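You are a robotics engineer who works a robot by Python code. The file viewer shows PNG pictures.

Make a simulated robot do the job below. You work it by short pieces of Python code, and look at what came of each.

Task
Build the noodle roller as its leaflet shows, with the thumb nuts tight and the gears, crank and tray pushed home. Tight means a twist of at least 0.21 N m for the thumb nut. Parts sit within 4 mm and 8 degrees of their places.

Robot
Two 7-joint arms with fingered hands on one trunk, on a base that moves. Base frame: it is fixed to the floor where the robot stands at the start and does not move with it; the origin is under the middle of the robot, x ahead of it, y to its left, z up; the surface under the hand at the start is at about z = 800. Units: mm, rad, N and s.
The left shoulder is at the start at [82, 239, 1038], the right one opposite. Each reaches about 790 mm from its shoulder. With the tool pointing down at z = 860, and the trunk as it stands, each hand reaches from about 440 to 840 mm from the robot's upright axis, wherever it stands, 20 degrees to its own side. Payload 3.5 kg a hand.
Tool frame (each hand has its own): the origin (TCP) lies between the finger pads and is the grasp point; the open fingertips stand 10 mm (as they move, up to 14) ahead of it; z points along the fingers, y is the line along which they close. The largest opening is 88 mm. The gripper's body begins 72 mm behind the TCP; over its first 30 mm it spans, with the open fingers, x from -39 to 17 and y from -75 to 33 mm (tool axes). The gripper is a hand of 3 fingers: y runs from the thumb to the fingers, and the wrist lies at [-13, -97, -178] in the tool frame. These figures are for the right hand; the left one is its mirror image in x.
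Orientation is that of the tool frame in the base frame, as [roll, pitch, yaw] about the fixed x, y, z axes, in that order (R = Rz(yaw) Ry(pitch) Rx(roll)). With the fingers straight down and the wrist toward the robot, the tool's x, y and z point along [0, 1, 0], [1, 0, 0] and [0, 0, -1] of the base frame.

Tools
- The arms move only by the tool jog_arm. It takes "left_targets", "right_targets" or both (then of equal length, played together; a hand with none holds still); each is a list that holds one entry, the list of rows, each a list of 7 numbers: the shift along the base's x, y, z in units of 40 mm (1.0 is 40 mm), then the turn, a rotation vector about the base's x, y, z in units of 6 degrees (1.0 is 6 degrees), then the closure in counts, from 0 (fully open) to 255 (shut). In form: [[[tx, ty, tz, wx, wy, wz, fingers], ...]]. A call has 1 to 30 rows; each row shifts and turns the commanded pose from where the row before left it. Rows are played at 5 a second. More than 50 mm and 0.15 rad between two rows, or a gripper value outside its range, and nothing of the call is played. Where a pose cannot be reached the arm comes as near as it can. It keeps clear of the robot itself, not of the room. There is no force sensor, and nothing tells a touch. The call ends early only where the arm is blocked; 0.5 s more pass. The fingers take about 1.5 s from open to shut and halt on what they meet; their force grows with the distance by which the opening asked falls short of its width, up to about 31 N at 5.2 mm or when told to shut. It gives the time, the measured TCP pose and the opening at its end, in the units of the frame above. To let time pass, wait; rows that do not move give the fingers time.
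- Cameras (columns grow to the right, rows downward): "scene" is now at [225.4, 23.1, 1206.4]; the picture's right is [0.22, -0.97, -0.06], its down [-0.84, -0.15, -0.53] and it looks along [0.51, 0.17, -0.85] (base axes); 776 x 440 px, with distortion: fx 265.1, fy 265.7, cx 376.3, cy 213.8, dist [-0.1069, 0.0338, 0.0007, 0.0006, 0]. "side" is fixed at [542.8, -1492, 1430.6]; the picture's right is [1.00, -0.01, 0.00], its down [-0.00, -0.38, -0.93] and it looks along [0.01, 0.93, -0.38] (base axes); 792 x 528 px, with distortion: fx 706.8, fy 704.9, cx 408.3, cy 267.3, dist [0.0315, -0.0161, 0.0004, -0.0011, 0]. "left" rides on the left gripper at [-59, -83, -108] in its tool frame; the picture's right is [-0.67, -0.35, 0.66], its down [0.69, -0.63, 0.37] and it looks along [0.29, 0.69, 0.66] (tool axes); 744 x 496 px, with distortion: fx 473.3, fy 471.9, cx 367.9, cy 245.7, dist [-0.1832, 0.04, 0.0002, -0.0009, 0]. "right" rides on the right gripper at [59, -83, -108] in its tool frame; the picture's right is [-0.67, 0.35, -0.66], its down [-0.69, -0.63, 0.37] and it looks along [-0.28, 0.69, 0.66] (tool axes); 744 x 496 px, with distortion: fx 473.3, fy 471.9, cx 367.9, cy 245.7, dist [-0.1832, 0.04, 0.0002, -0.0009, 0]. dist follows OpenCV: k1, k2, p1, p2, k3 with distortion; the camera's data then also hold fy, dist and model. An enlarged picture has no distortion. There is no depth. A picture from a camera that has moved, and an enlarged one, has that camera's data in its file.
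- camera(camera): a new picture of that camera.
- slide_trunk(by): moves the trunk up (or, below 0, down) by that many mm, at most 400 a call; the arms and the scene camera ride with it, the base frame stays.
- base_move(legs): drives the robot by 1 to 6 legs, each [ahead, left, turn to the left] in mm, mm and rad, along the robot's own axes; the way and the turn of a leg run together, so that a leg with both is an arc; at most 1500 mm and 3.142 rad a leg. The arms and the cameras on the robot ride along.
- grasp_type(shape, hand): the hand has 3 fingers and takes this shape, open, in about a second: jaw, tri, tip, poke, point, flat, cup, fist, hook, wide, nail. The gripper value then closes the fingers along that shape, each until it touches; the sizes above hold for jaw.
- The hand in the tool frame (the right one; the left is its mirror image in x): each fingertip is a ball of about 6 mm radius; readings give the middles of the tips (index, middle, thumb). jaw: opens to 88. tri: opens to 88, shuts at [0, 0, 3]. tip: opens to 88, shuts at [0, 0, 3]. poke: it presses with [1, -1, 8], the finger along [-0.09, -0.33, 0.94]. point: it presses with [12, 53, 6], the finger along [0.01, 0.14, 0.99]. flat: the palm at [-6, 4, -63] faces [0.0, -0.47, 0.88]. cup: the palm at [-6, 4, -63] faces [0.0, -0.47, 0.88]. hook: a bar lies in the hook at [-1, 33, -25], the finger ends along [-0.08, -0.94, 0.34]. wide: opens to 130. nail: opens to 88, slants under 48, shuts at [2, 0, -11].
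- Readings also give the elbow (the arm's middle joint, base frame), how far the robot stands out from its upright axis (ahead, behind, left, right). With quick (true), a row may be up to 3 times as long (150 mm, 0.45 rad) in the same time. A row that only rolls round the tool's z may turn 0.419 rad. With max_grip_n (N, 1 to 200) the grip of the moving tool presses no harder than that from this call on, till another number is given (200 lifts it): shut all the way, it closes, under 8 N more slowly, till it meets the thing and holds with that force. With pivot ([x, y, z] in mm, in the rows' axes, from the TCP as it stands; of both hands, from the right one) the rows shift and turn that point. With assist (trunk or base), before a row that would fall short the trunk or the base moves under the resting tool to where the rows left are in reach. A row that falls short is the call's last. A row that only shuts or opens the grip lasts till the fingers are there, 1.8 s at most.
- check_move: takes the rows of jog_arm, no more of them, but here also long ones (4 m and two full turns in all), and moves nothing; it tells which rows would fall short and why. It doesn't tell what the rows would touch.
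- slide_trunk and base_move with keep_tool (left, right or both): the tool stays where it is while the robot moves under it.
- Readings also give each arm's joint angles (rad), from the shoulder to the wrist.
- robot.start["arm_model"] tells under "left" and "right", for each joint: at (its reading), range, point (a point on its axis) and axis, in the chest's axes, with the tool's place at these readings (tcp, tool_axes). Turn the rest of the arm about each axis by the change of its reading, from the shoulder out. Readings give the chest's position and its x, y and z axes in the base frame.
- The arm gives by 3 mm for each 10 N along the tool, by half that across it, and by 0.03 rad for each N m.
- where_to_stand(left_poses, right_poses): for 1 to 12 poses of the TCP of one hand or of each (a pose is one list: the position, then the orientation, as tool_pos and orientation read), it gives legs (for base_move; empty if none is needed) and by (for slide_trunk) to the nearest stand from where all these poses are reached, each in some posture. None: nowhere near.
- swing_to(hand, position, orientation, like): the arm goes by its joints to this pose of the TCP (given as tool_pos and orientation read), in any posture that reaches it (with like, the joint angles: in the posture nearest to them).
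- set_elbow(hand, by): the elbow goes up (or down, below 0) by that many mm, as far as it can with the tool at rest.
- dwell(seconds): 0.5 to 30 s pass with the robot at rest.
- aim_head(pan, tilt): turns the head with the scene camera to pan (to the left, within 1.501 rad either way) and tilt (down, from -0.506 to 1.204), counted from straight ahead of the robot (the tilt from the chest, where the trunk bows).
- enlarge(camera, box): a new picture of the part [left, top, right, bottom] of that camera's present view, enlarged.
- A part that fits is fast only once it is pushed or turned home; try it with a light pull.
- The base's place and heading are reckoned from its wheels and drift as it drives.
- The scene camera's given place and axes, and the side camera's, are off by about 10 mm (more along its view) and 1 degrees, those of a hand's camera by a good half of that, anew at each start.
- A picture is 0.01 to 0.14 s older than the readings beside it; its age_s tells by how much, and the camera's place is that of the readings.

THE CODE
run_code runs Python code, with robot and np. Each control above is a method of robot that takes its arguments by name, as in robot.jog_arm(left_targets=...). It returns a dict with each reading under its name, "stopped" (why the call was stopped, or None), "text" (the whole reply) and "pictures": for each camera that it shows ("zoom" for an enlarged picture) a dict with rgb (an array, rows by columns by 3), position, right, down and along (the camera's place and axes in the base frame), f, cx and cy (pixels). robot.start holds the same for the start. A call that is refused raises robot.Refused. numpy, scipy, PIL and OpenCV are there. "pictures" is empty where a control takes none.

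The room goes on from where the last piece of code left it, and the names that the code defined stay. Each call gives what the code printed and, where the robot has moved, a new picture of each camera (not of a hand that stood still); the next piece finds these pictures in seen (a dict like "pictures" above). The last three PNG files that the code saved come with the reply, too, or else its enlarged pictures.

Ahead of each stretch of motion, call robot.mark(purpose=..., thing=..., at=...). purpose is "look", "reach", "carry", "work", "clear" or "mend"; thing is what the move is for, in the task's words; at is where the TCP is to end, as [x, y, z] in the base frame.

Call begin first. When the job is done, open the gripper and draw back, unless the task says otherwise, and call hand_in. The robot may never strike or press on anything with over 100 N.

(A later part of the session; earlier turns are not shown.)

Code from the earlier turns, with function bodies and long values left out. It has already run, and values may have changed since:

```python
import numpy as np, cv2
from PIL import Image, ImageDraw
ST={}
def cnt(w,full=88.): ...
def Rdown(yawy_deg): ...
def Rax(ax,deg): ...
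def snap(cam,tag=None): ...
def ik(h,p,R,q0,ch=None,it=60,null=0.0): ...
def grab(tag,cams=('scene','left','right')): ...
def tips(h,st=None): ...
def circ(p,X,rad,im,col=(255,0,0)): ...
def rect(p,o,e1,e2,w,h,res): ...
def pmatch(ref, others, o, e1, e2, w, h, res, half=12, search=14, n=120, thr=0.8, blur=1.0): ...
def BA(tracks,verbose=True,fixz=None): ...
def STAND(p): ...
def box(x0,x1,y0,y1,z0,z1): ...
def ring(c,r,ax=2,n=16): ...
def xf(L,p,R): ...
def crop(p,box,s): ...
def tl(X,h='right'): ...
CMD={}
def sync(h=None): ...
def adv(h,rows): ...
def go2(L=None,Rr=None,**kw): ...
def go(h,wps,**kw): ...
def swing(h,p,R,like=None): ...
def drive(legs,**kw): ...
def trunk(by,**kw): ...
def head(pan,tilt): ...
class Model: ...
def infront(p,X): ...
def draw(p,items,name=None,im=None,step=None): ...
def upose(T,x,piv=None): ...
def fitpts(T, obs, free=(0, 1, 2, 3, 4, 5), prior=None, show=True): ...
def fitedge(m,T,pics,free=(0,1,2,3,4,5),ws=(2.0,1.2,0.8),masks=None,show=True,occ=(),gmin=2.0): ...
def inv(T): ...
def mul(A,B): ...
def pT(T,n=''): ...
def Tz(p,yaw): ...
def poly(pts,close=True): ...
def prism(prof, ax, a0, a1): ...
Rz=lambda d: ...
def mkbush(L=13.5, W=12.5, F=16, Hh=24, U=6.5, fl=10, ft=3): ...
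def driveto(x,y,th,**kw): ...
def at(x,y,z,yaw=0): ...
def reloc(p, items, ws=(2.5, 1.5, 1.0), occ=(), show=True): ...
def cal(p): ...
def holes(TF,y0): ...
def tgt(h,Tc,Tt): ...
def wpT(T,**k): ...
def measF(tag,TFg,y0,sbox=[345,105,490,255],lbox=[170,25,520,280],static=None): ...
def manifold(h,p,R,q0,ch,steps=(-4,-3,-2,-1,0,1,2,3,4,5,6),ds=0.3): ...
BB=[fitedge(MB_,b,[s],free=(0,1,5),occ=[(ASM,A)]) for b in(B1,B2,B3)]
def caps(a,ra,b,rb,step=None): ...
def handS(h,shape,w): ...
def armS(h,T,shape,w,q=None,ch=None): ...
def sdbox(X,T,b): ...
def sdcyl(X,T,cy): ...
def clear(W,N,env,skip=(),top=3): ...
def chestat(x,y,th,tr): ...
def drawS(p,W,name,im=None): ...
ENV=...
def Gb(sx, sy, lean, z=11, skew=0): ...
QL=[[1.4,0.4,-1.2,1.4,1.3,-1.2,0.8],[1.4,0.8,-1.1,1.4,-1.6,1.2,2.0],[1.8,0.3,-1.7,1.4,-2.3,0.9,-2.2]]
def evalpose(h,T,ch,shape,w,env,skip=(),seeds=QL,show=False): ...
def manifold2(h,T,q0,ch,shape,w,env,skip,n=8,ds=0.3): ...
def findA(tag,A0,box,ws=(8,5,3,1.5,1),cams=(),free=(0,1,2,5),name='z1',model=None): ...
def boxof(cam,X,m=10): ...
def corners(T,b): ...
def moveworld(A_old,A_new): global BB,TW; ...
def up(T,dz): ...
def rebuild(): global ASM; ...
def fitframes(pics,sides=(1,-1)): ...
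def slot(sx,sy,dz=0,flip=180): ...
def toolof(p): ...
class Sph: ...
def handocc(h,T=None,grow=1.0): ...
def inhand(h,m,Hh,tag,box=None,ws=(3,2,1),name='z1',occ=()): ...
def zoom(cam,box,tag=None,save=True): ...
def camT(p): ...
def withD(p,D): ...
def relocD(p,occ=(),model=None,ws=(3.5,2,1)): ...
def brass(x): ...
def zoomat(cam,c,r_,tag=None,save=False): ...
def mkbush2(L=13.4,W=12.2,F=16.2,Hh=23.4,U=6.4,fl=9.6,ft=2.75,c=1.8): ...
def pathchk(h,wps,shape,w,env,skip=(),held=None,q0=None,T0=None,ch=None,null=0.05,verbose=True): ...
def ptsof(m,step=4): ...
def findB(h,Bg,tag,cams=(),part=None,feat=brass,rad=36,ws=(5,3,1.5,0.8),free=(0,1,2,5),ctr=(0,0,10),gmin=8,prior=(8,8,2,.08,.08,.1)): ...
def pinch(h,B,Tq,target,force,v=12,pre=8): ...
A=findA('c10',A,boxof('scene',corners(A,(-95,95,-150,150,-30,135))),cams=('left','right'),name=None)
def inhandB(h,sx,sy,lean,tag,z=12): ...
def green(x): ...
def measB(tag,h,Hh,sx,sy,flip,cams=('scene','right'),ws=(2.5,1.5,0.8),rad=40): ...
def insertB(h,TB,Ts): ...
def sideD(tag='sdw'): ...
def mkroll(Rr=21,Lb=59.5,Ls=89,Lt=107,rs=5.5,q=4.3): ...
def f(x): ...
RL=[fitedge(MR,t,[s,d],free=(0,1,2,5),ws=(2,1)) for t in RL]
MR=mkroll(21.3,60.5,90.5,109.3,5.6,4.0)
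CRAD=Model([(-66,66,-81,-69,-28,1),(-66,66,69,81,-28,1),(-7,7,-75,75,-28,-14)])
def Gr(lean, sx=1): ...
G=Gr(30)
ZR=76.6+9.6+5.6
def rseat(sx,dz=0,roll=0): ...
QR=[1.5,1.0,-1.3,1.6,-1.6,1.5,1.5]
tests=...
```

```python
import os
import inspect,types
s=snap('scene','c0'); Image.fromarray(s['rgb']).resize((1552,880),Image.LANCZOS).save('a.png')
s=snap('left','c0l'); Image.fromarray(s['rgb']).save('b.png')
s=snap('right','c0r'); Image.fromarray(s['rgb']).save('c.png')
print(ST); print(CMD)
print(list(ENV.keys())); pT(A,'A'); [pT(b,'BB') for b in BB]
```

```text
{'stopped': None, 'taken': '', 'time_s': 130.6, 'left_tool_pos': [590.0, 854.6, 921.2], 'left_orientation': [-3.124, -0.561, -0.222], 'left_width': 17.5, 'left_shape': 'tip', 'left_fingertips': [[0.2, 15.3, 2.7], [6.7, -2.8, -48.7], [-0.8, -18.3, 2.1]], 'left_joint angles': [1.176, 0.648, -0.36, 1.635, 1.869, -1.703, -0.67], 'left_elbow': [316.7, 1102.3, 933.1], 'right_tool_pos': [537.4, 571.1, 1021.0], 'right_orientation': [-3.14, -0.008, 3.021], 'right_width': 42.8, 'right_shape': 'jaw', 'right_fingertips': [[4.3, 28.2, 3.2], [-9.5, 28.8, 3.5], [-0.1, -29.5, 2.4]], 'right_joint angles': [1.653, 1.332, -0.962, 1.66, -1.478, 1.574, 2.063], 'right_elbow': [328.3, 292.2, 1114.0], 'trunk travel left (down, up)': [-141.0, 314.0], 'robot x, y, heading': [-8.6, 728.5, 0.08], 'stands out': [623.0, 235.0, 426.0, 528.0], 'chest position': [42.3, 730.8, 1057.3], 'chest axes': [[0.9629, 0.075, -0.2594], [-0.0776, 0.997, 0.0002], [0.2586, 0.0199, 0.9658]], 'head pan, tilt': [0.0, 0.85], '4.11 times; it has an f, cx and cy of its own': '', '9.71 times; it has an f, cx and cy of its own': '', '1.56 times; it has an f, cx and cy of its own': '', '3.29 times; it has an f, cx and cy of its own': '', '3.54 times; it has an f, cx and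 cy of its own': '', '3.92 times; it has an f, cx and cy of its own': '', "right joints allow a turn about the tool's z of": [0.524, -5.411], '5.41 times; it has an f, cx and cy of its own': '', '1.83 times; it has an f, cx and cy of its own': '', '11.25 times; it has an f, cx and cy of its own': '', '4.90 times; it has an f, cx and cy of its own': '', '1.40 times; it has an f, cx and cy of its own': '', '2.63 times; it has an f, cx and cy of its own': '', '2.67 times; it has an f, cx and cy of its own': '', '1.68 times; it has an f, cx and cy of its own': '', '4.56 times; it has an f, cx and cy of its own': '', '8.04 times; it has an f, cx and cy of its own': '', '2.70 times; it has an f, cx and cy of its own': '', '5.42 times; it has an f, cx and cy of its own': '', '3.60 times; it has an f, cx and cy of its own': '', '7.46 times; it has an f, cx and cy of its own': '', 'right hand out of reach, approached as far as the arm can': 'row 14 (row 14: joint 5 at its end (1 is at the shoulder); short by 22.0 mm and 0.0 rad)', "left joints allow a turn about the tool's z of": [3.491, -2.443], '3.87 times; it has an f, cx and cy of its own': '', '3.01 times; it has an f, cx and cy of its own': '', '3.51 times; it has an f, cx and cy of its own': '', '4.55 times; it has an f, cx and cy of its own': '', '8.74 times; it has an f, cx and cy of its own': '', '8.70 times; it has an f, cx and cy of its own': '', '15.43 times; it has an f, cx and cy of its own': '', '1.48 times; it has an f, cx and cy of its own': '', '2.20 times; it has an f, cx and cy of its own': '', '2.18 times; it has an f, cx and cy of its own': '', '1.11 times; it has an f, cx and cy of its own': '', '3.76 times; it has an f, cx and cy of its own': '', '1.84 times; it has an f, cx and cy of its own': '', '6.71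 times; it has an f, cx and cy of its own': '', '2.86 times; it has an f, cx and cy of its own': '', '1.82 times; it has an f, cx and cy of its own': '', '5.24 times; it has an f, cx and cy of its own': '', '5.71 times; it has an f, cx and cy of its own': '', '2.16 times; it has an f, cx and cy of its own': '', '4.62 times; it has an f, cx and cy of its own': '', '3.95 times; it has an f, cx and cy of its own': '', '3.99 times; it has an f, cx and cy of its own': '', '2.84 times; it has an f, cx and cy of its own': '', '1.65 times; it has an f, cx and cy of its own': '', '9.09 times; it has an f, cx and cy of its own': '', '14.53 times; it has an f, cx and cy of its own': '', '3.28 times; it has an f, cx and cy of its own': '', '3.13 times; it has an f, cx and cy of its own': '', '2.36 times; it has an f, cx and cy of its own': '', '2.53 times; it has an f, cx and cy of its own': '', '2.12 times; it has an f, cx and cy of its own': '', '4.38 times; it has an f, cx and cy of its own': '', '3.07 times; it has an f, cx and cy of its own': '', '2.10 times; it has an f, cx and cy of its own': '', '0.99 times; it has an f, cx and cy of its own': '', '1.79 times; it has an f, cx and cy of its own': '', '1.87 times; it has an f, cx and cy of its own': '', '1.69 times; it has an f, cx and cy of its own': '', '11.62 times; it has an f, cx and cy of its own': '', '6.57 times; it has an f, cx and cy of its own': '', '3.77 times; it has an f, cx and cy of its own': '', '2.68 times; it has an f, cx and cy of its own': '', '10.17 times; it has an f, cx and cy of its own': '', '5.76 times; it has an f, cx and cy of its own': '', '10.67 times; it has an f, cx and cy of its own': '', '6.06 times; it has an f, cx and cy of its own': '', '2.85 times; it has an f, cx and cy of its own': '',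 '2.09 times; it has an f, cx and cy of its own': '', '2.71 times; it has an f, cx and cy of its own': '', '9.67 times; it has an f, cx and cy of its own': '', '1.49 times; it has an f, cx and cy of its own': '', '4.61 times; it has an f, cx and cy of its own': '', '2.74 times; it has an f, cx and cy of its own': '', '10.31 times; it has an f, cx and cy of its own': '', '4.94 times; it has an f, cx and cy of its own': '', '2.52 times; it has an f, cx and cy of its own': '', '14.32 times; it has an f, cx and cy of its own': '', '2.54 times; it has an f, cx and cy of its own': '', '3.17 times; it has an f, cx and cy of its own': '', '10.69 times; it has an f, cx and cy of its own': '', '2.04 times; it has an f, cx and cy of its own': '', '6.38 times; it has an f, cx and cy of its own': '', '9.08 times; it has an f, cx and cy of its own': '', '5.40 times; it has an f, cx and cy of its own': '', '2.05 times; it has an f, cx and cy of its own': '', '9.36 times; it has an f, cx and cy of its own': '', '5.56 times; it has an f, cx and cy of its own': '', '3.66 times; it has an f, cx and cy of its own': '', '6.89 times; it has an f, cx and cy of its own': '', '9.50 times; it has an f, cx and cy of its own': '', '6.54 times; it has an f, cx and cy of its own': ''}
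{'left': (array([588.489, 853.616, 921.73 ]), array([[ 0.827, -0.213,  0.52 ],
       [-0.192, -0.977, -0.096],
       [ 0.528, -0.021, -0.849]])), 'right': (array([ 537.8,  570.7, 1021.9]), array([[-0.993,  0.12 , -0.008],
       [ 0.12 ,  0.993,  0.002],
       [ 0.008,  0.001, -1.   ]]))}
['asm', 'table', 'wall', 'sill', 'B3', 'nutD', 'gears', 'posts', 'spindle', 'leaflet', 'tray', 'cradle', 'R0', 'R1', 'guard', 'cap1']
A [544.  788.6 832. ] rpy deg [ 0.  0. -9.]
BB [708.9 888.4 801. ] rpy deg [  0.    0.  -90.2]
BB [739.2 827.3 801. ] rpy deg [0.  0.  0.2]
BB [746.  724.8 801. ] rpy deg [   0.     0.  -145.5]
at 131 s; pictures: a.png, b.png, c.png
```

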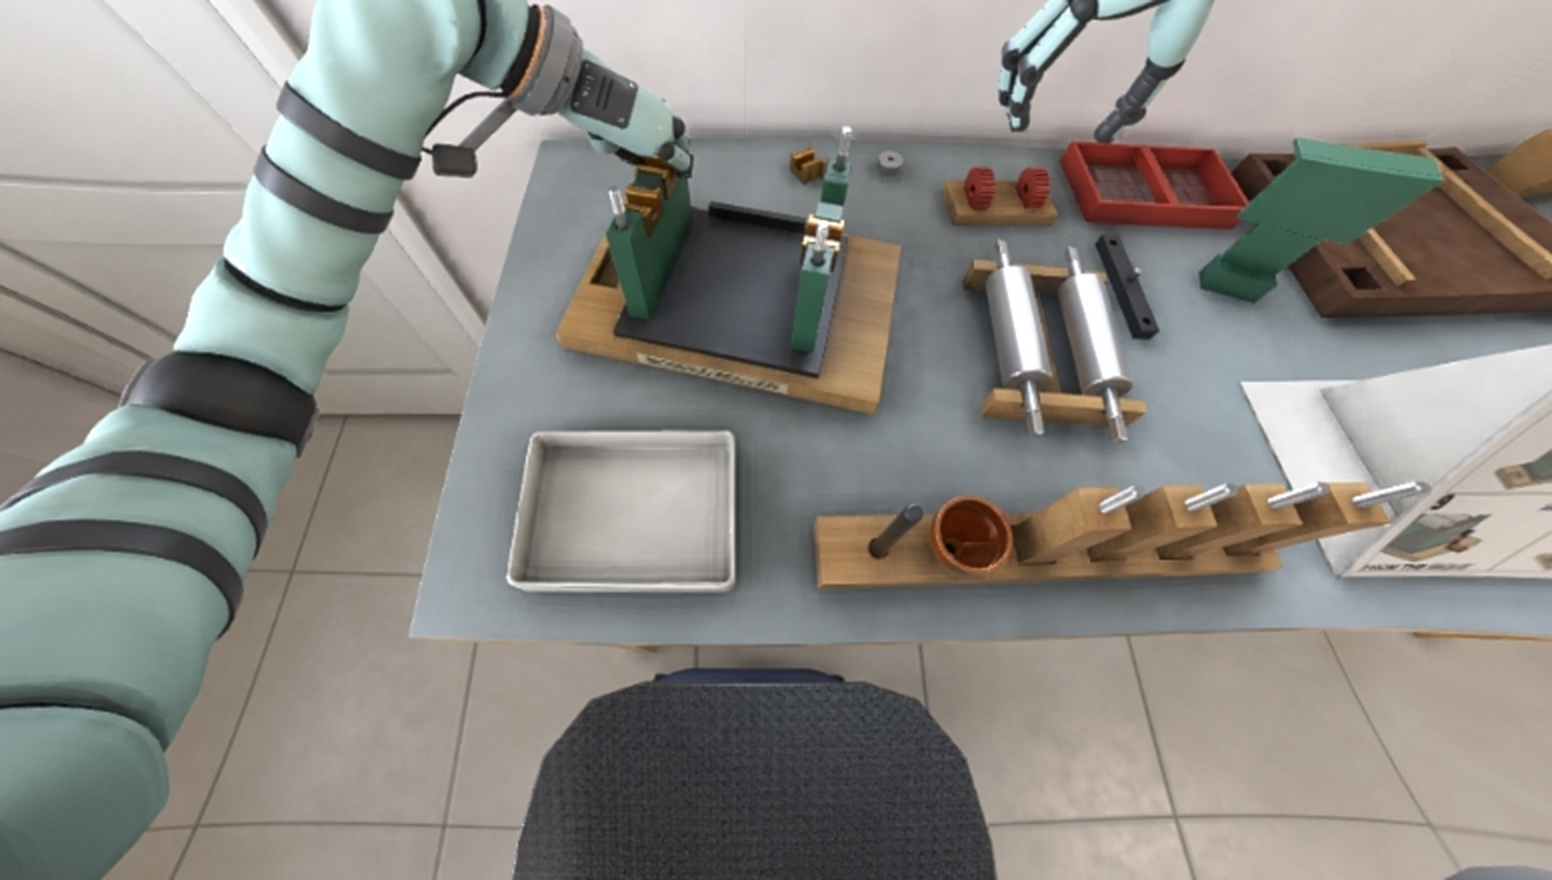

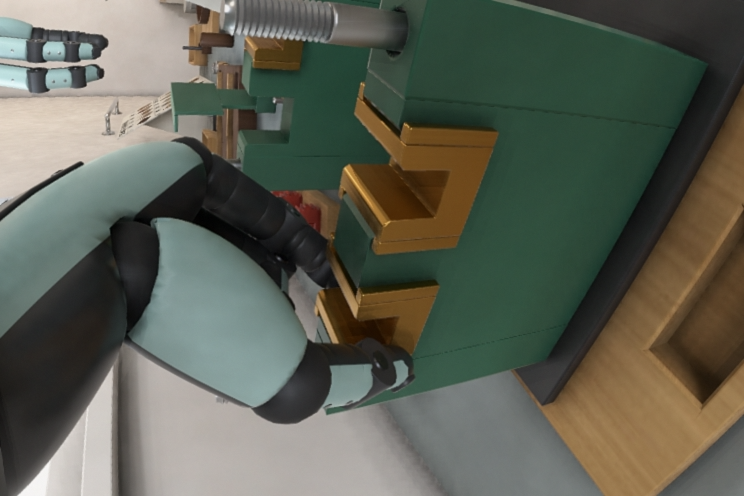

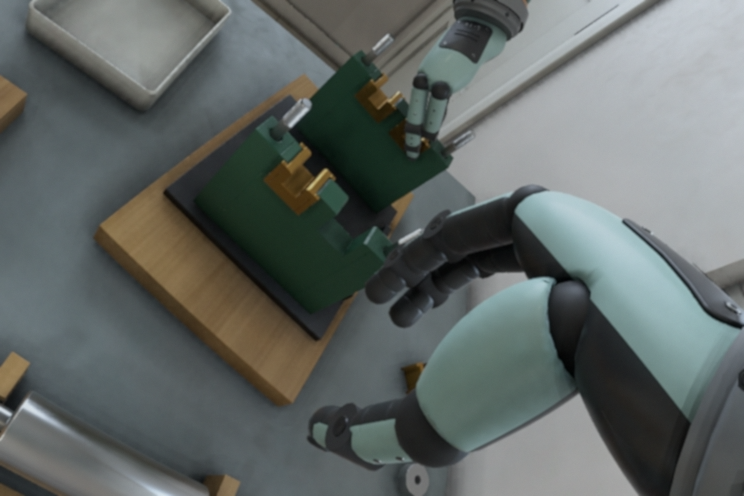

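```python
env={k:v for k,v in ENV.items()}
print(QL,QR)
G=Gb(-1,1,-25); Tp=mul(BB[2],G); pT(Tp,'pick'); print(Tp[1][:,1])
Ts=slot(1,-1,0,180); Tpl=mul(Ts,Gb(-1,1,-19)); pT(Tpl,'place'); print(Tpl[1][:,1])
for y in (728,660,600,540,480,420):
  for tr in (16,80,150):
    ch=chestat(-9+(728-y)*.078,y,.078,tr)
    o=evalpose('left',Tp,ch,'tip',40,env,skip=[('B3',['itip','ttip','index','thumb']),('table',['itip','ttip','index'])]); o2=evalpose('left',Tpl,ch,'tip',30,env,skip=[('asm',['itip','ttip'])])
    f=lambda o:[(k,round(m,2),c[0] if c else None) for k,q,m,c in o]
    print(y,tr,f(o),'|',f(o2))
```

```text
[[1.4, 0.4, -1.2, 1.4, 1.3, -1.2, 0.8], [1.4, 0.8, -1.1, 1.4, -1.6, 1.2, 2.0], [1.8, 0.3, -1.7, 1.4, -2.3, 0.9, -2.2]] [1.5, 1.0, -1.3, 1.6, -1.6, 1.5, 1.5]
pick [753.4 730.  814.1] rpy deg [180.  -25.   34.5]
[ 0.566 -0.824 -0.   ]
place [564.3 709.7 921.7] rpy deg [180.  -19.   -8.5]
[-0.148 -0.989  0.   ]
728 16 [(0, np.float64(-21.95), None), (1, np.float64(-23.03), None), (2, np.float64(-197.34), None)] | [(0, np.float64(0.94), (10.7, 'asm', 'index')), (1, np.float64(0.96), (10.7, 'asm', 'index')), (2, np.float64(-276.02), None)]
728 80 [(0, np.float64(-98.02), None), (1, np.float64(-98.38), None), (2, np.float64(-252.0), None)] | [(0, np.float64(0.85), (10.7, 'asm', 'index')), (1, np.float64(0.96), (10.7, 'asm', 'index')), (2, np.float64(-313.41), None)]
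728 150 [(0, np.float64(-172.64), None), (1, np.float64(-204.51), None), (2, np.float64(-332.22), None)] | [(0, np.float64(0.69), (10.7, 'asm', 'index')), (1, np.float64(0.78), (10.7, 'asm', 'index')), (2, np.float64(-438.52), None)]
660 16 [(0, np.float64(0.57), (-10.6, 'asm', 'forearm')), (1, np.float64(0.57), (-1.6, 'asm', 'forearm')), (2, np.float64(-231.26), None)] | [(0, np.float64(0.85), (10.7, 'asm', 'index')), (1, np.float64(0.94), (10.7, 'asm', 'index')), (2, np.float64(-294.21), None)]
660 80 [(0, np.float64(-59.78), None), (1, np.float64(-55.36), None), (2, np.float64(-237.32), None)] | [(0, np.float64(0.93), (10.7, 'asm', 'index')), (1, np.float64(1.08), (10.7, 'asm', 'index')), (2, np.float64(-327.53), None)]
660 150 [(0, np.float64(-164.54), None), (1, np.float64(-163.0), None), (2, np.float64(-280.63), None)] | [(0, np.float64(0.87), (10.7, 'asm', 'index')), (1, np.float64(0.97), (10.7, 'asm', 'index')), (2, np.float64(-406.39), None)]
600 16 [(0, np.float64(0.76), (-13.3, 'asm', 'forearm')), (1, np.float64(0.61), (-2.9, 'asm', 'forearm')), (2, np.float64(-201.23), None)] | [(0, np.float64(0.75), (10.7, 'asm', 'index')), (1, np.float64(0.87), (10.7, 'asm', 'index')), (2, np.float64(-320.09), None)]
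600 80 [(0, np.float64(-27.71), None), (1, np.float64(-29.43), None), (2, np.float64(-278.83), None)] | [(0, np.float64(0.85), (10.7, 'asm', 'index')), (1, np.float64(1.02), (10.7, 'asm', 'index')), (2, np.float64(-351.94), None)]
600 150 [(0, np.float64(-143.31), None), (1, np.float64(-133.49), None), (2, np.float64(-322.87), None)] | [(0, np.float64(0.92), (10.7, 'asm', 'index')), (1, np.float64(1.11), (10.7, 'asm', 'index')), (2, np.float64(-423.44), None)]
540 16 [(0, np.float64(0.85), (-5.5, 'asm', 'forearm')), (1, np.float64(0.7), (2.7, 'asm', 'forearm')), (2, np.float64(-225.71), None)] | [(0, np.float64(0.65), (10.7, 'asm', 'index')), (1, np.float64(0.85), (10.7, 'asm', 'index')), (2, np.float64(-353.14), None)]
540 80 [(0, np.float64(-30.23), None), (1, np.float64(-10.15), None), (2, np.float64(-302.43), None)] | [(0, np.float64(0.75), (10.7, 'asm', 'index')), (1, np.float64(1.0), (10.7, 'asm', 'index')), (2, np.float64(-384.61), None)]
540 150 [(0, np.float64(-121.08), None), (1, np.float64(-111.26), None), (2, np.float64(-323.5), None)] | [(0, np.float64(0.84), (10.7, 'asm', 'index')), (1, np.float64(1.23), (10.7, 'asm', 'index')), (2, np.float64(-474.0), None)]
480 16 [(0, np.float64(0.87), (9.7, 'asm', 'forearm')), (1, np.float64(0.86), (12.8, 'B3', 'middle')), (2, np.float64(-274.32), None)] | [(0, np.float64(0.54), (10.7, 'asm', 'index')), (1, np.float64(0.87), (10.7, 'asm', 'index')), (2, np.float64(-392.4), None)]
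480 80 [(0, np.float64(-5.57), None), (1, np.float64(-5.1), None), (2, np.float64(-371.02), None)] | [(0, np.float64(0.65), (10.7, 'asm', 'index')), (1, np.float64(1.02), (10.7, 'asm', 'index')), (2, np.float64(-424.95), None)]
480 150 [(0, np.float64(-110.32), None), (1, np.float64(-98.4), None), (2, np.float64(-377.99), None)] | [(0, np.float64(0.75), (10.7, 'asm', 'index')), (1, np.float64(1.21), (10.7, 'asm', 'index')), (2, np.float64(0.14), (10.7, 'asm', 'index'))]
420 16 [(0, np.float64(0.83), (12.8, 'B3', 'middle')), (1, np.float64(0.83), (12.8, 'B3', 'middle')), (2, np.float64(-363.26), None)] | [(0, np.float64(0.44), (10.7, 'asm', 'index')), (1, np.float64(0.94), (10.7, 'asm', 'index')), (2, np.float64(-438.43), None)]
420 80 [(0, np.float64(-13.87), None), (1, np.float64(-14.49), None), (2, np.float64(-377.92), None)] | [(0, np.float64(0.56), (10.7, 'asm', 'index')), (1, np.float64(1.08), (10.7, 'asm', 'index')), (2, np.float64(-476.13), None)]
420 150 [(0, np.float64(-112.82), None), (1, np.float64(-93.99), None), (2, np.float64(-398.36), None)] | [(0, np.float64(0.68), (10.7, 'asm', 'index')), (1, np.float64(1.14), (10.7, 'asm', 'index')), (2, np.float64(0.16), (10.7, 'asm', 'index'))]
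at 131 s; pictures: none, as the robot has not moved
```

```python
def drivechk(h,T,y0,y1,tr,shape,w,env,q0=None,keep=True,null=0.05,skip=(),n=8):
    q=np.array(ST[h+'_joint angles'] if q0 is None else q0); ch0=chestat(-9+(728-y0)*.078,y0,.078,tr)
    for y in np.linspace(y0,y1,n):
        ch=chestat(-9+(728-y)*.078,y,.078,tr); TT=T if keep else (T[0]+ch[0]-ch0[0],T[1])
        q,e,m,el=ik(h,TT[0],TT[1],q,ch,it=25,null=null); W,N=armS(h,TT,shape,w,q,ch)
        print('  y %.0f m %.2f e %.0f'%(y,m,e),q.round(2),el.round(),clear(W,N,env,skip,2))
    return q
Tup=(np.array([640,810,1010.]),Tp[1])
wps=[dict(d=[0,0,-1]),dict(g=cnt(40),gnow=True),dict(d=[0,0,35],v=18),dict(d=[0,0,35]),wpT(Tup)]
q,_=pathchk('left',wps,'tip',40,ENV,skip=[])
q=drivechk('left',Tup,728,450,16,'tip',40,ENV,q0=q)
ch=chestat(-9+(728-450)*.078,450,.078,16)
pathchk('left',[wpT(up(Tp,150)),wpT(up(Tp,40)),wpT(Tp)],'tip',40,ENV,skip=[('table',['itip','ttip','index']),('B3',['itip','ttip','index','thumb'])],q0=q,T0=Tup,ch=ch)
print('right'); drivechk('right',CMD['right'],728,450,16,'jaw',43,ENV)
print('right ride'); drivechk('right',CMD['right'],728,450,16,'jaw',43,ENV,keep=False)
```

```text
wp 0 [588. 854. 921.] (1.6, 'asm', 'ttip')  m 0.90 e 0 [ 1.18  0.64 -0.36  1.61  1.87 -1.7  -0.69] [ 323. 1102.  933.]
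  wp 1 [588. 854. 921.] (1.6, 'asm', 'ttip')  m 0.90 e 0 [ 1.18  0.65 -0.37  1.61  1.87 -1.7  -0.69] [ 323. 1102.  934.]
  wp 2 [588. 854. 956.] (3.4, 'asm', 'ttip')  m 0.90 e 0 [ 1.26  0.68 -0.37  1.6   1.94 -1.73 -0.63] [ 333. 1104.  958.]
  wp 3 [588. 854. 991.] (18.8, 'asm', 'ttip')  m 0.85 e 0 [ 1.34  0.71 -0.39  1.58  2.01 -1.77 -0.58] [ 341. 1105.  983.]
  wp 4 [ 640.  810. 1010.] (24.7, 'asm', 'ttip')  m 0.92 e 0 [ 1.6   0.6  -0.66  1.45  1.5  -1.71  0.33] [ 374. 1049. 1038.]
  y 728 m 1.00 e 0 [ 1.62  0.6  -0.68  1.44  1.51 -1.7   0.33] [ 373. 1050. 1039.] [(43.1, 'asm', 'ttip'), (142.2, 'sill', 'middle')]
  y 688 m 1.01 e 0 [ 1.57  0.7  -0.65  1.5   1.56 -1.7   0.29] [ 366. 1041. 1036.] [(43.1, 'asm', 'ttip'), (142.2, 'sill', 'middle')]
  y 649 m 0.97 e 0 [ 1.53  0.79 -0.61  1.54  1.61 -1.68  0.23] [ 355. 1030. 1034.] [(43.1, 'asm', 'ttip'), (142.2, 'sill', 'middle')]
  y 609 m 0.95 e 0 [ 1.48  0.88 -0.58  1.56  1.66 -1.66  0.16] [ 343. 1016. 1033.] [(43.1, 'asm', 'ttip'), (142.2, 'sill', 'middle')]
  y 569 m 0.95 e 0 [ 1.43  0.96 -0.53  1.57  1.72 -1.65  0.08] [ 330.  998. 1033.] [(43.1, 'asm', 'ttip'), (142.2, 'sill', 'middle')]
  y 529 m 0.96 e 0 [ 1.38  1.03 -0.49  1.55  1.77 -1.63 -0.02] [ 317.  977. 1033.] [(43.1, 'asm', 'ttip'), (142.2, 'sill', 'middle')]
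  y 490 m 1.00 e 0 [ 1.33  1.09 -0.44  1.51  1.83 -1.62 -0.12] [ 304.  953. 1033.] [(43.1, 'asm', 'ttip'), (142.2, 'sill', 'middle')]
  y 450 m 0.98 e 0 [ 1.29  1.15 -0.4   1.46  1.88 -1.62 -0.22] [ 294.  925. 1034.] [(43.1, 'asm', 'ttip'), (130.8, 'spindle', 'upper')]
  wp 0 [753. 730. 964.] (41.8, 'sill', 'middle')  m 0.87 e 0 [ 1.54  0.73 -0.53  0.91  1.6  -1.45 -0.45] [ 379.  815. 1034.]
  wp 1 [753. 730. 854.] (18.6, 'asm', 'cam')  m 0.88 e 0 [ 1.35  0.68 -0.53  0.93  1.48 -1.23 -0.57] [366. 817. 975.]
  wp 2 [753. 730. 814.] (12.8, 'B3', 'middle')  m 0.85 e 0 [ 1.3   0.64 -0.53  0.89  1.44 -1.15 -0.64] [362. 812. 957.]
right
  y 728 m 0.88 e 0 [ 1.67  1.33 -0.98  1.63 -1.47  1.58  2.05] [ 332.  293. 1116.] [(64.5, 'leaflet', 'forearm'), (85.8, 'posts', 'upper')]
  y 688 m 0.84 e 0 [ 1.71  1.25 -1.    1.66 -1.5   1.53  2.16] [ 352.  272. 1117.] [(48.8, 'leaflet', 'forearm'), (84.0, 'posts', 'upper')]
  y 649 m 0.73 e 0 [ 1.76  1.16 -1.03  1.66 -1.53  1.49  2.27] [ 371.  255. 1119.] [(37.0, 'leaflet', 'forearm'), (82.4, 'posts', 'upper')]
  y 609 m 0.64 e 0 [ 1.8   1.07 -1.06  1.64 -1.56  1.45  2.36] [ 389.  241. 1121.] [(29.1, 'leaflet', 'forearm'), (81.8, 'posts', 'upper')]
  y 569 m 0.56 e 0 [ 1.85  0.97 -1.09  1.61 -1.59  1.42  2.44] [ 406.  230. 1124.] [(24.6, 'leaflet', 'upper'), (82.3, 'posts', 'upper')]
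  y 529 m 0.49 e 0 [ 1.89  0.86 -1.11  1.56 -1.62  1.39  2.51] [ 419.  222. 1128.] [(18.6, 'leaflet', 'upper'), (83.1, 'posts', 'upper')]
  y 490 m 0.44 e 0 [ 1.93  0.75 -1.14  1.48 -1.64  1.37  2.56] [ 429.  216. 1131.] [(16.0, 'leaflet', 'upper'), (87.1, 'posts', 'upper')]
  y 450 m 0.41 e 0 [ 1.97  0.64 -1.16  1.39 -1.66  1.35  2.59] [ 436.  213. 1135.] [(16.1, 'leaflet', 'upper'), (95.7, 'posts', 'upper')]
right ride
  y 728 m 0.88 e 0 [ 1.67  1.33 -0.98  1.63 -1.47  1.58  2.05] [ 332.  293. 1116.] [(64.5, 'leaflet', 'forearm'), (85.8, 'posts', 'upper')]
  y 688 m 0.88 e 0 [ 1.68  1.33 -0.99  1.63 -1.46  1.57  2.05] [ 334.  254. 1118.] [(49.1, 'leaflet', 'forearm'), (86.8, 'posts', 'upper')]
  y 649 m 0.88 e 0 [ 1.69  1.33 -1.01  1.64 -1.46  1.57  2.05] [ 337.  214. 1119.] [(42.9, 'leaflet', 'forearm'), (87.7, 'posts', 'upper')]
  y 609 m 0.88 e 0 [ 1.7   1.34 -1.02  1.64 -1.45  1.56  2.04] [ 340.  174. 1121.] [(43.8, 'leaflet', 'forearm'), (89.1, 'posts', 'upper')]
  y 569 m 0.88 e 0 [ 1.7   1.34 -1.03  1.64 -1.44  1.56  2.04] [ 342.  134. 1122.] [(44.7, 'leaflet', 'forearm'), (93.7, 'posts', 'upper')]
  y 529 m 0.88 e 0 [ 1.71  1.34 -1.04  1.64 -1.43  1.55  2.04] [ 345.   94. 1123.] [(45.7, 'leaflet', 'forearm'), (102.4, 'posts', 'upper')]
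  y 490 m 0.88 e 0 [ 1.72  1.34 -1.05  1.64 -1.43  1.54  2.04] [ 348.   55. 1124.] [(46.6, 'leaflet', 'forearm'), (94.5, 'guard', 'ttip')]
  y 450 m 0.88 e 0 [ 1.73  1.35 -1.06  1.64 -1.42  1.54  2.04] [ 350.   15. 1125.] [(47.5, 'leaflet', 'forearm'), (86.6, 'guard', 'mtip')]
at 131 s; pictures: none, as the robot has not moved
```

```python
robot.mark(purpose='carry',thing='bushing',at=[590,855,920])
go('left',[dict(d=[0,0,-1])],quiet=True)
robot.mark(purpose='clear',thing='bushing',at=[590,855,990])
go('left',[dict(g=cnt(40),gnow=True),dict(d=[0,0,35],v=18)],quiet=True)
robot.mark(purpose='reach',thing='bushing',at=[float(x) for x in Tp[0]])
go('left',[dict(d=[0,0,35]),wpT(Tup)])
A=findA('a31',A,boxof('scene',corners(A,(-95,95,-150,150,-30,135))),cams=('right',))
zoomat('scene',slot(1,1)[0]+[-20,0,10],50,'z2',True);
```

```text
left p [ 640.1  810.3 1009.6] y [ 0.565 -0.825 -0.003] z [ 0.348  0.242 -0.906] w 39.3 q [ 1.6   0.58 -0.63  1.47  1.5  -1.76  0.34] elb [ 377. 1046. 1033.]
t 135.3 base [-8.6, 728.5, 0.078] chest [43.8, 730.2, 1055.7]
   left meas-cmd [ 0.1  0.3 -0.4] [ 0.21  0.03 -0.06]
  edges: ['a31_s n1099 in0.69', 'a31_right n1069 in0.71']
A [544.4 787.8 832.1] rpy deg [ 0.   0.  -9.1]
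at 135 s; pictures: scene, left, side, z1.png, z2.png
```

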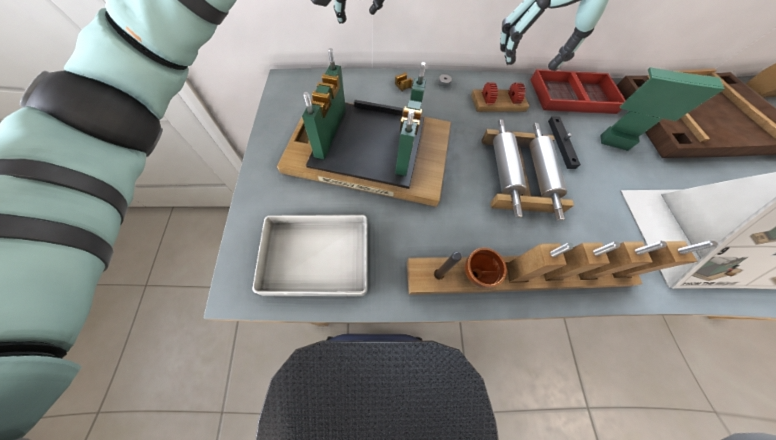

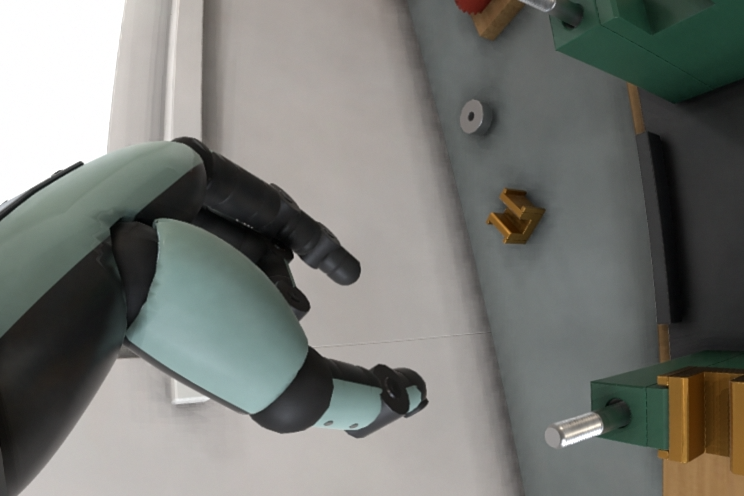

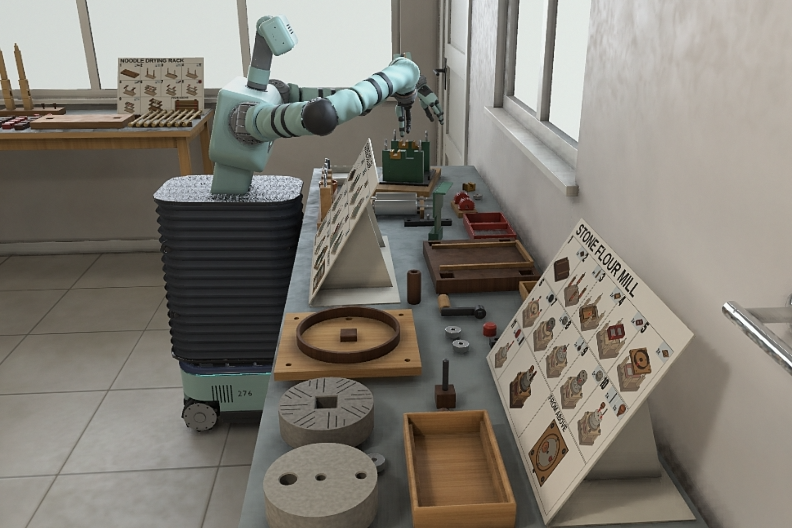

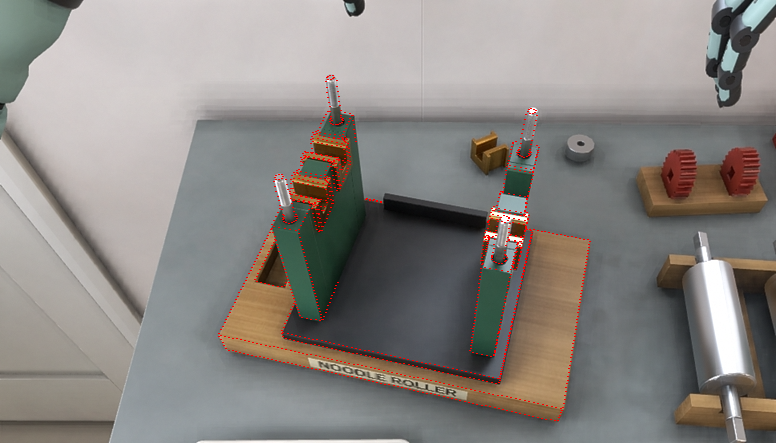

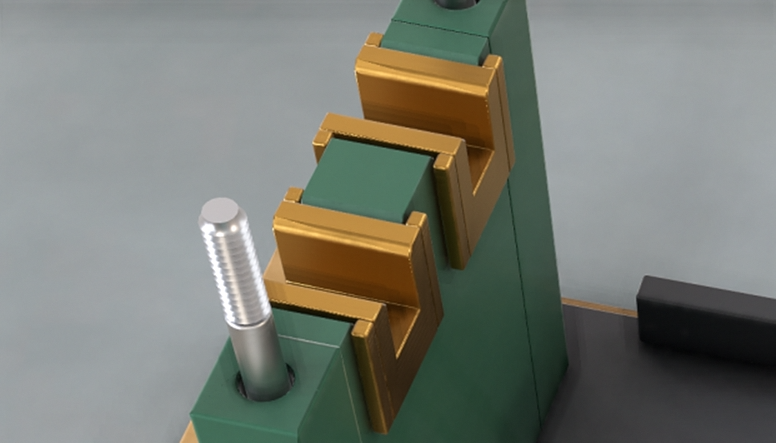

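```python
driveto(-9+(728-450)*.078,450,0.078,keep_tool='left')
A0=A; A=findA('a32',A,boxof('scene',corners(A,(-95,95,-150,150,-30,135))),cams=('left',)); moveworld(A0,A)
B,Tq=findB('left',BB[2],'b4a',cams=('scene',)); BB[2]=B
Tp=mul(B,G)
pathchk('left',[dict(p=Tp[0]+[-25,18,110],R=Tp[1]),wpT(up(Tp,35)),wpT(Tp)],'tip',40,ENV,skip=[('table',['itip','ttip','index']),('B3',['itip','ttip','index','thumb'])]);
```

```text
left p [ 640.3  814.  1009.3] y [ 0.571 -0.821 -0.001] z [ 0.346  0.242 -0.906] w 39.3 q [ 1.24  1.06 -0.25  1.47  1.84 -1.75 -0.19] elb [ 297.  914. 1015.]
right p [ 561.7  295.3 1020.4] y [ 0.11   0.994 -0.003] z [-0.007 -0.002 -1.   ] w 42.8 q [ 1.66  1.33 -0.96  1.66 -1.48  1.58  2.06] elb [ 353.   13. 1117.]
t 141.4 base [13.8, 443.1, 0.084] chest [67.1, 450.8, 1057.3]
  edges: ['a32_s n1020 in0.74', 'a32_left n344 in0.57']
A [543.8 791.9 831.4] rpy deg [ 0.   0.  -8.9]
  edges: ['b4a_own n580 in0.66', 'b4a_scene n394 in0.56']
part [745.9 729.3 798.7] rpy deg [   0.     0.  -144.6]
   tips in part [[35.0, -104.7, 208.2], [46.5, -134.9, 250.6], [35.4, -158.7, 209.5]]
  wp 0 [728. 753. 922.] (39.0, 'asm', 'forearm')  m 1.06 e 0 [ 1.33  0.75 -0.37  1.12  1.51 -1.49 -0.41] [356. 840. 984.]
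  wp 1 [753. 735. 847.] (17.5, 'asm', 'cam')  m 0.90 e 0 [ 1.3   0.62 -0.4   0.94  1.38 -1.28 -0.58] [365. 809. 961.]
  wp 2 [753. 735. 812.] (10.5, 'B3', 'middle')  m 0.86 e 0 [ 1.26  0.59 -0.4   0.9   1.35 -1.2  -0.65] [361. 804. 946.]
at 141 s; pictures: scene, right, left, side, z1.png, z2.png
```

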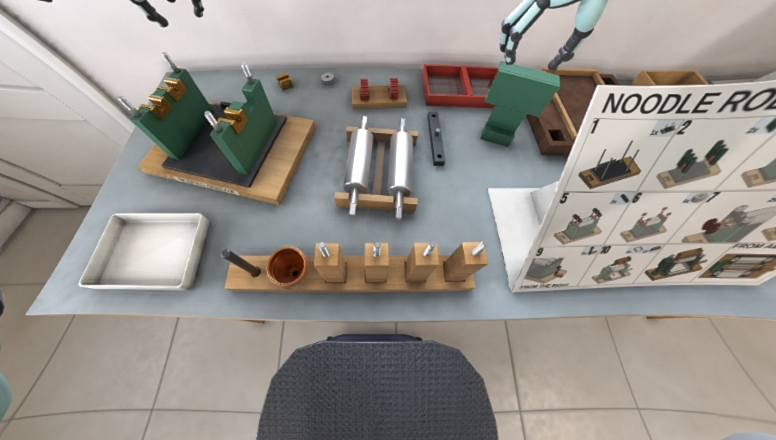

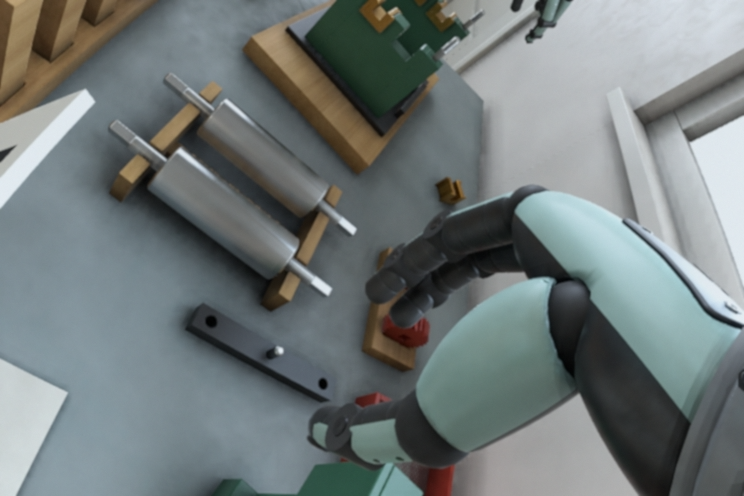

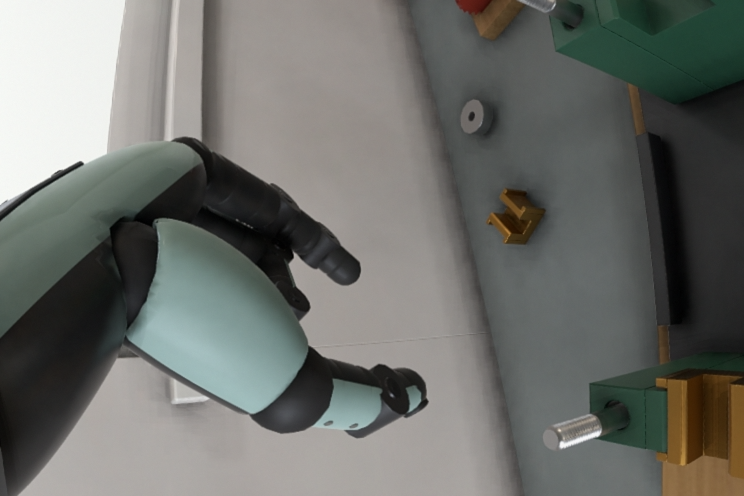

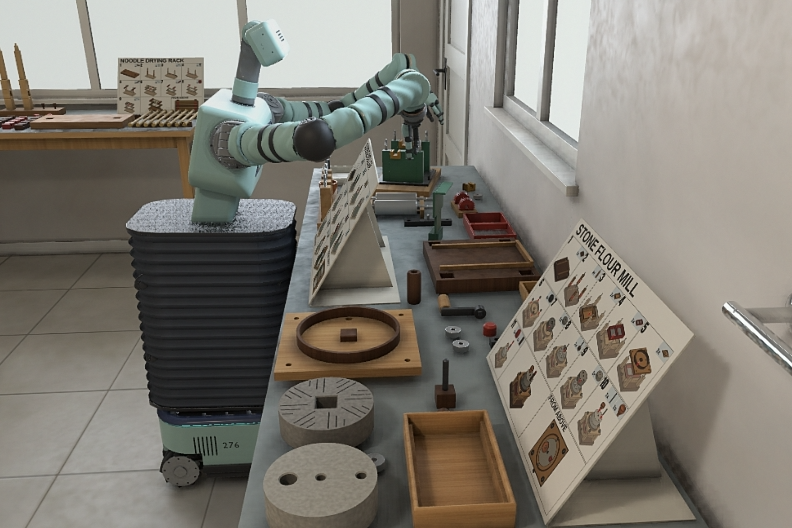

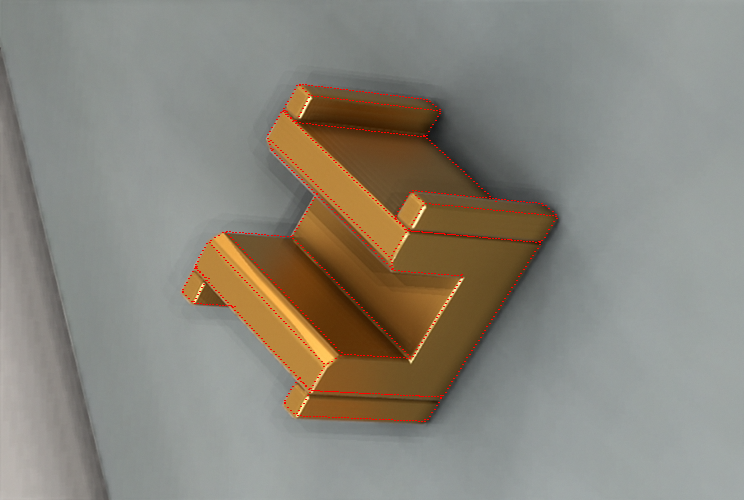

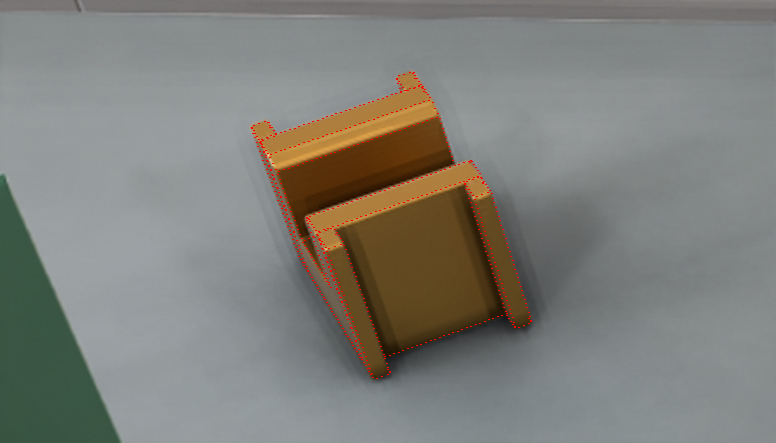

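```python
A450=A
def mont(L,name,cols=2,w=None):
    ims=[Image.fromarray(p['rgb']) if isinstance(p,dict) else p for p in L]; W=max(i.width for i in ims); H=max(i.height for i in ims)
    rows=(len(ims)+cols-1)//cols; M=Image.new('RGB',(W*cols,H*rows))
    for k,i in enumerate(ims): M.paste(i,((k%cols)*W,(k//cols)*H))
    M.save(name+'.png')
g1=zoom('scene',[340,65,420,115],'gear_s',False); g2=zoom('right',[340,240,470,380],'gear_r',False)
c1=zoom('scene',[385,105,490,172],'cap_s',False); c2=zoom('right',[170,285,350,410],'cap_r',False)
mont([g1,g2,c1,c2],'a')
l1=zoom('scene',[530,170,660,250],'lf1',False); l2=zoom('scene',[650,170,776,250],'lf2',False); l3=zoom('scene',[515,235,645,295],'lf3',False); l4=zoom('scene',[640,235,776,295],'lf4',False)
mont([l1,l2,l3,l4],'b')
gu=zoom('scene',[450,55,600,150],'guard_s',False); nu=zoom('left',[440,90,520,145],'nut_l',False); nu2=zoom('scene',[305,65,350,92],'nut_s',False); ro=zoom('right',[90,60,380,320],'roll_r',False)
mont([gu,nu,nu2,ro],'c')
zoom('scene',[310,105,450,225],'roll_s',False); snap('scene','s450'); snap('right','r450');
```

```text
at 141 s; pictures: a.png, b.png, c.png
```

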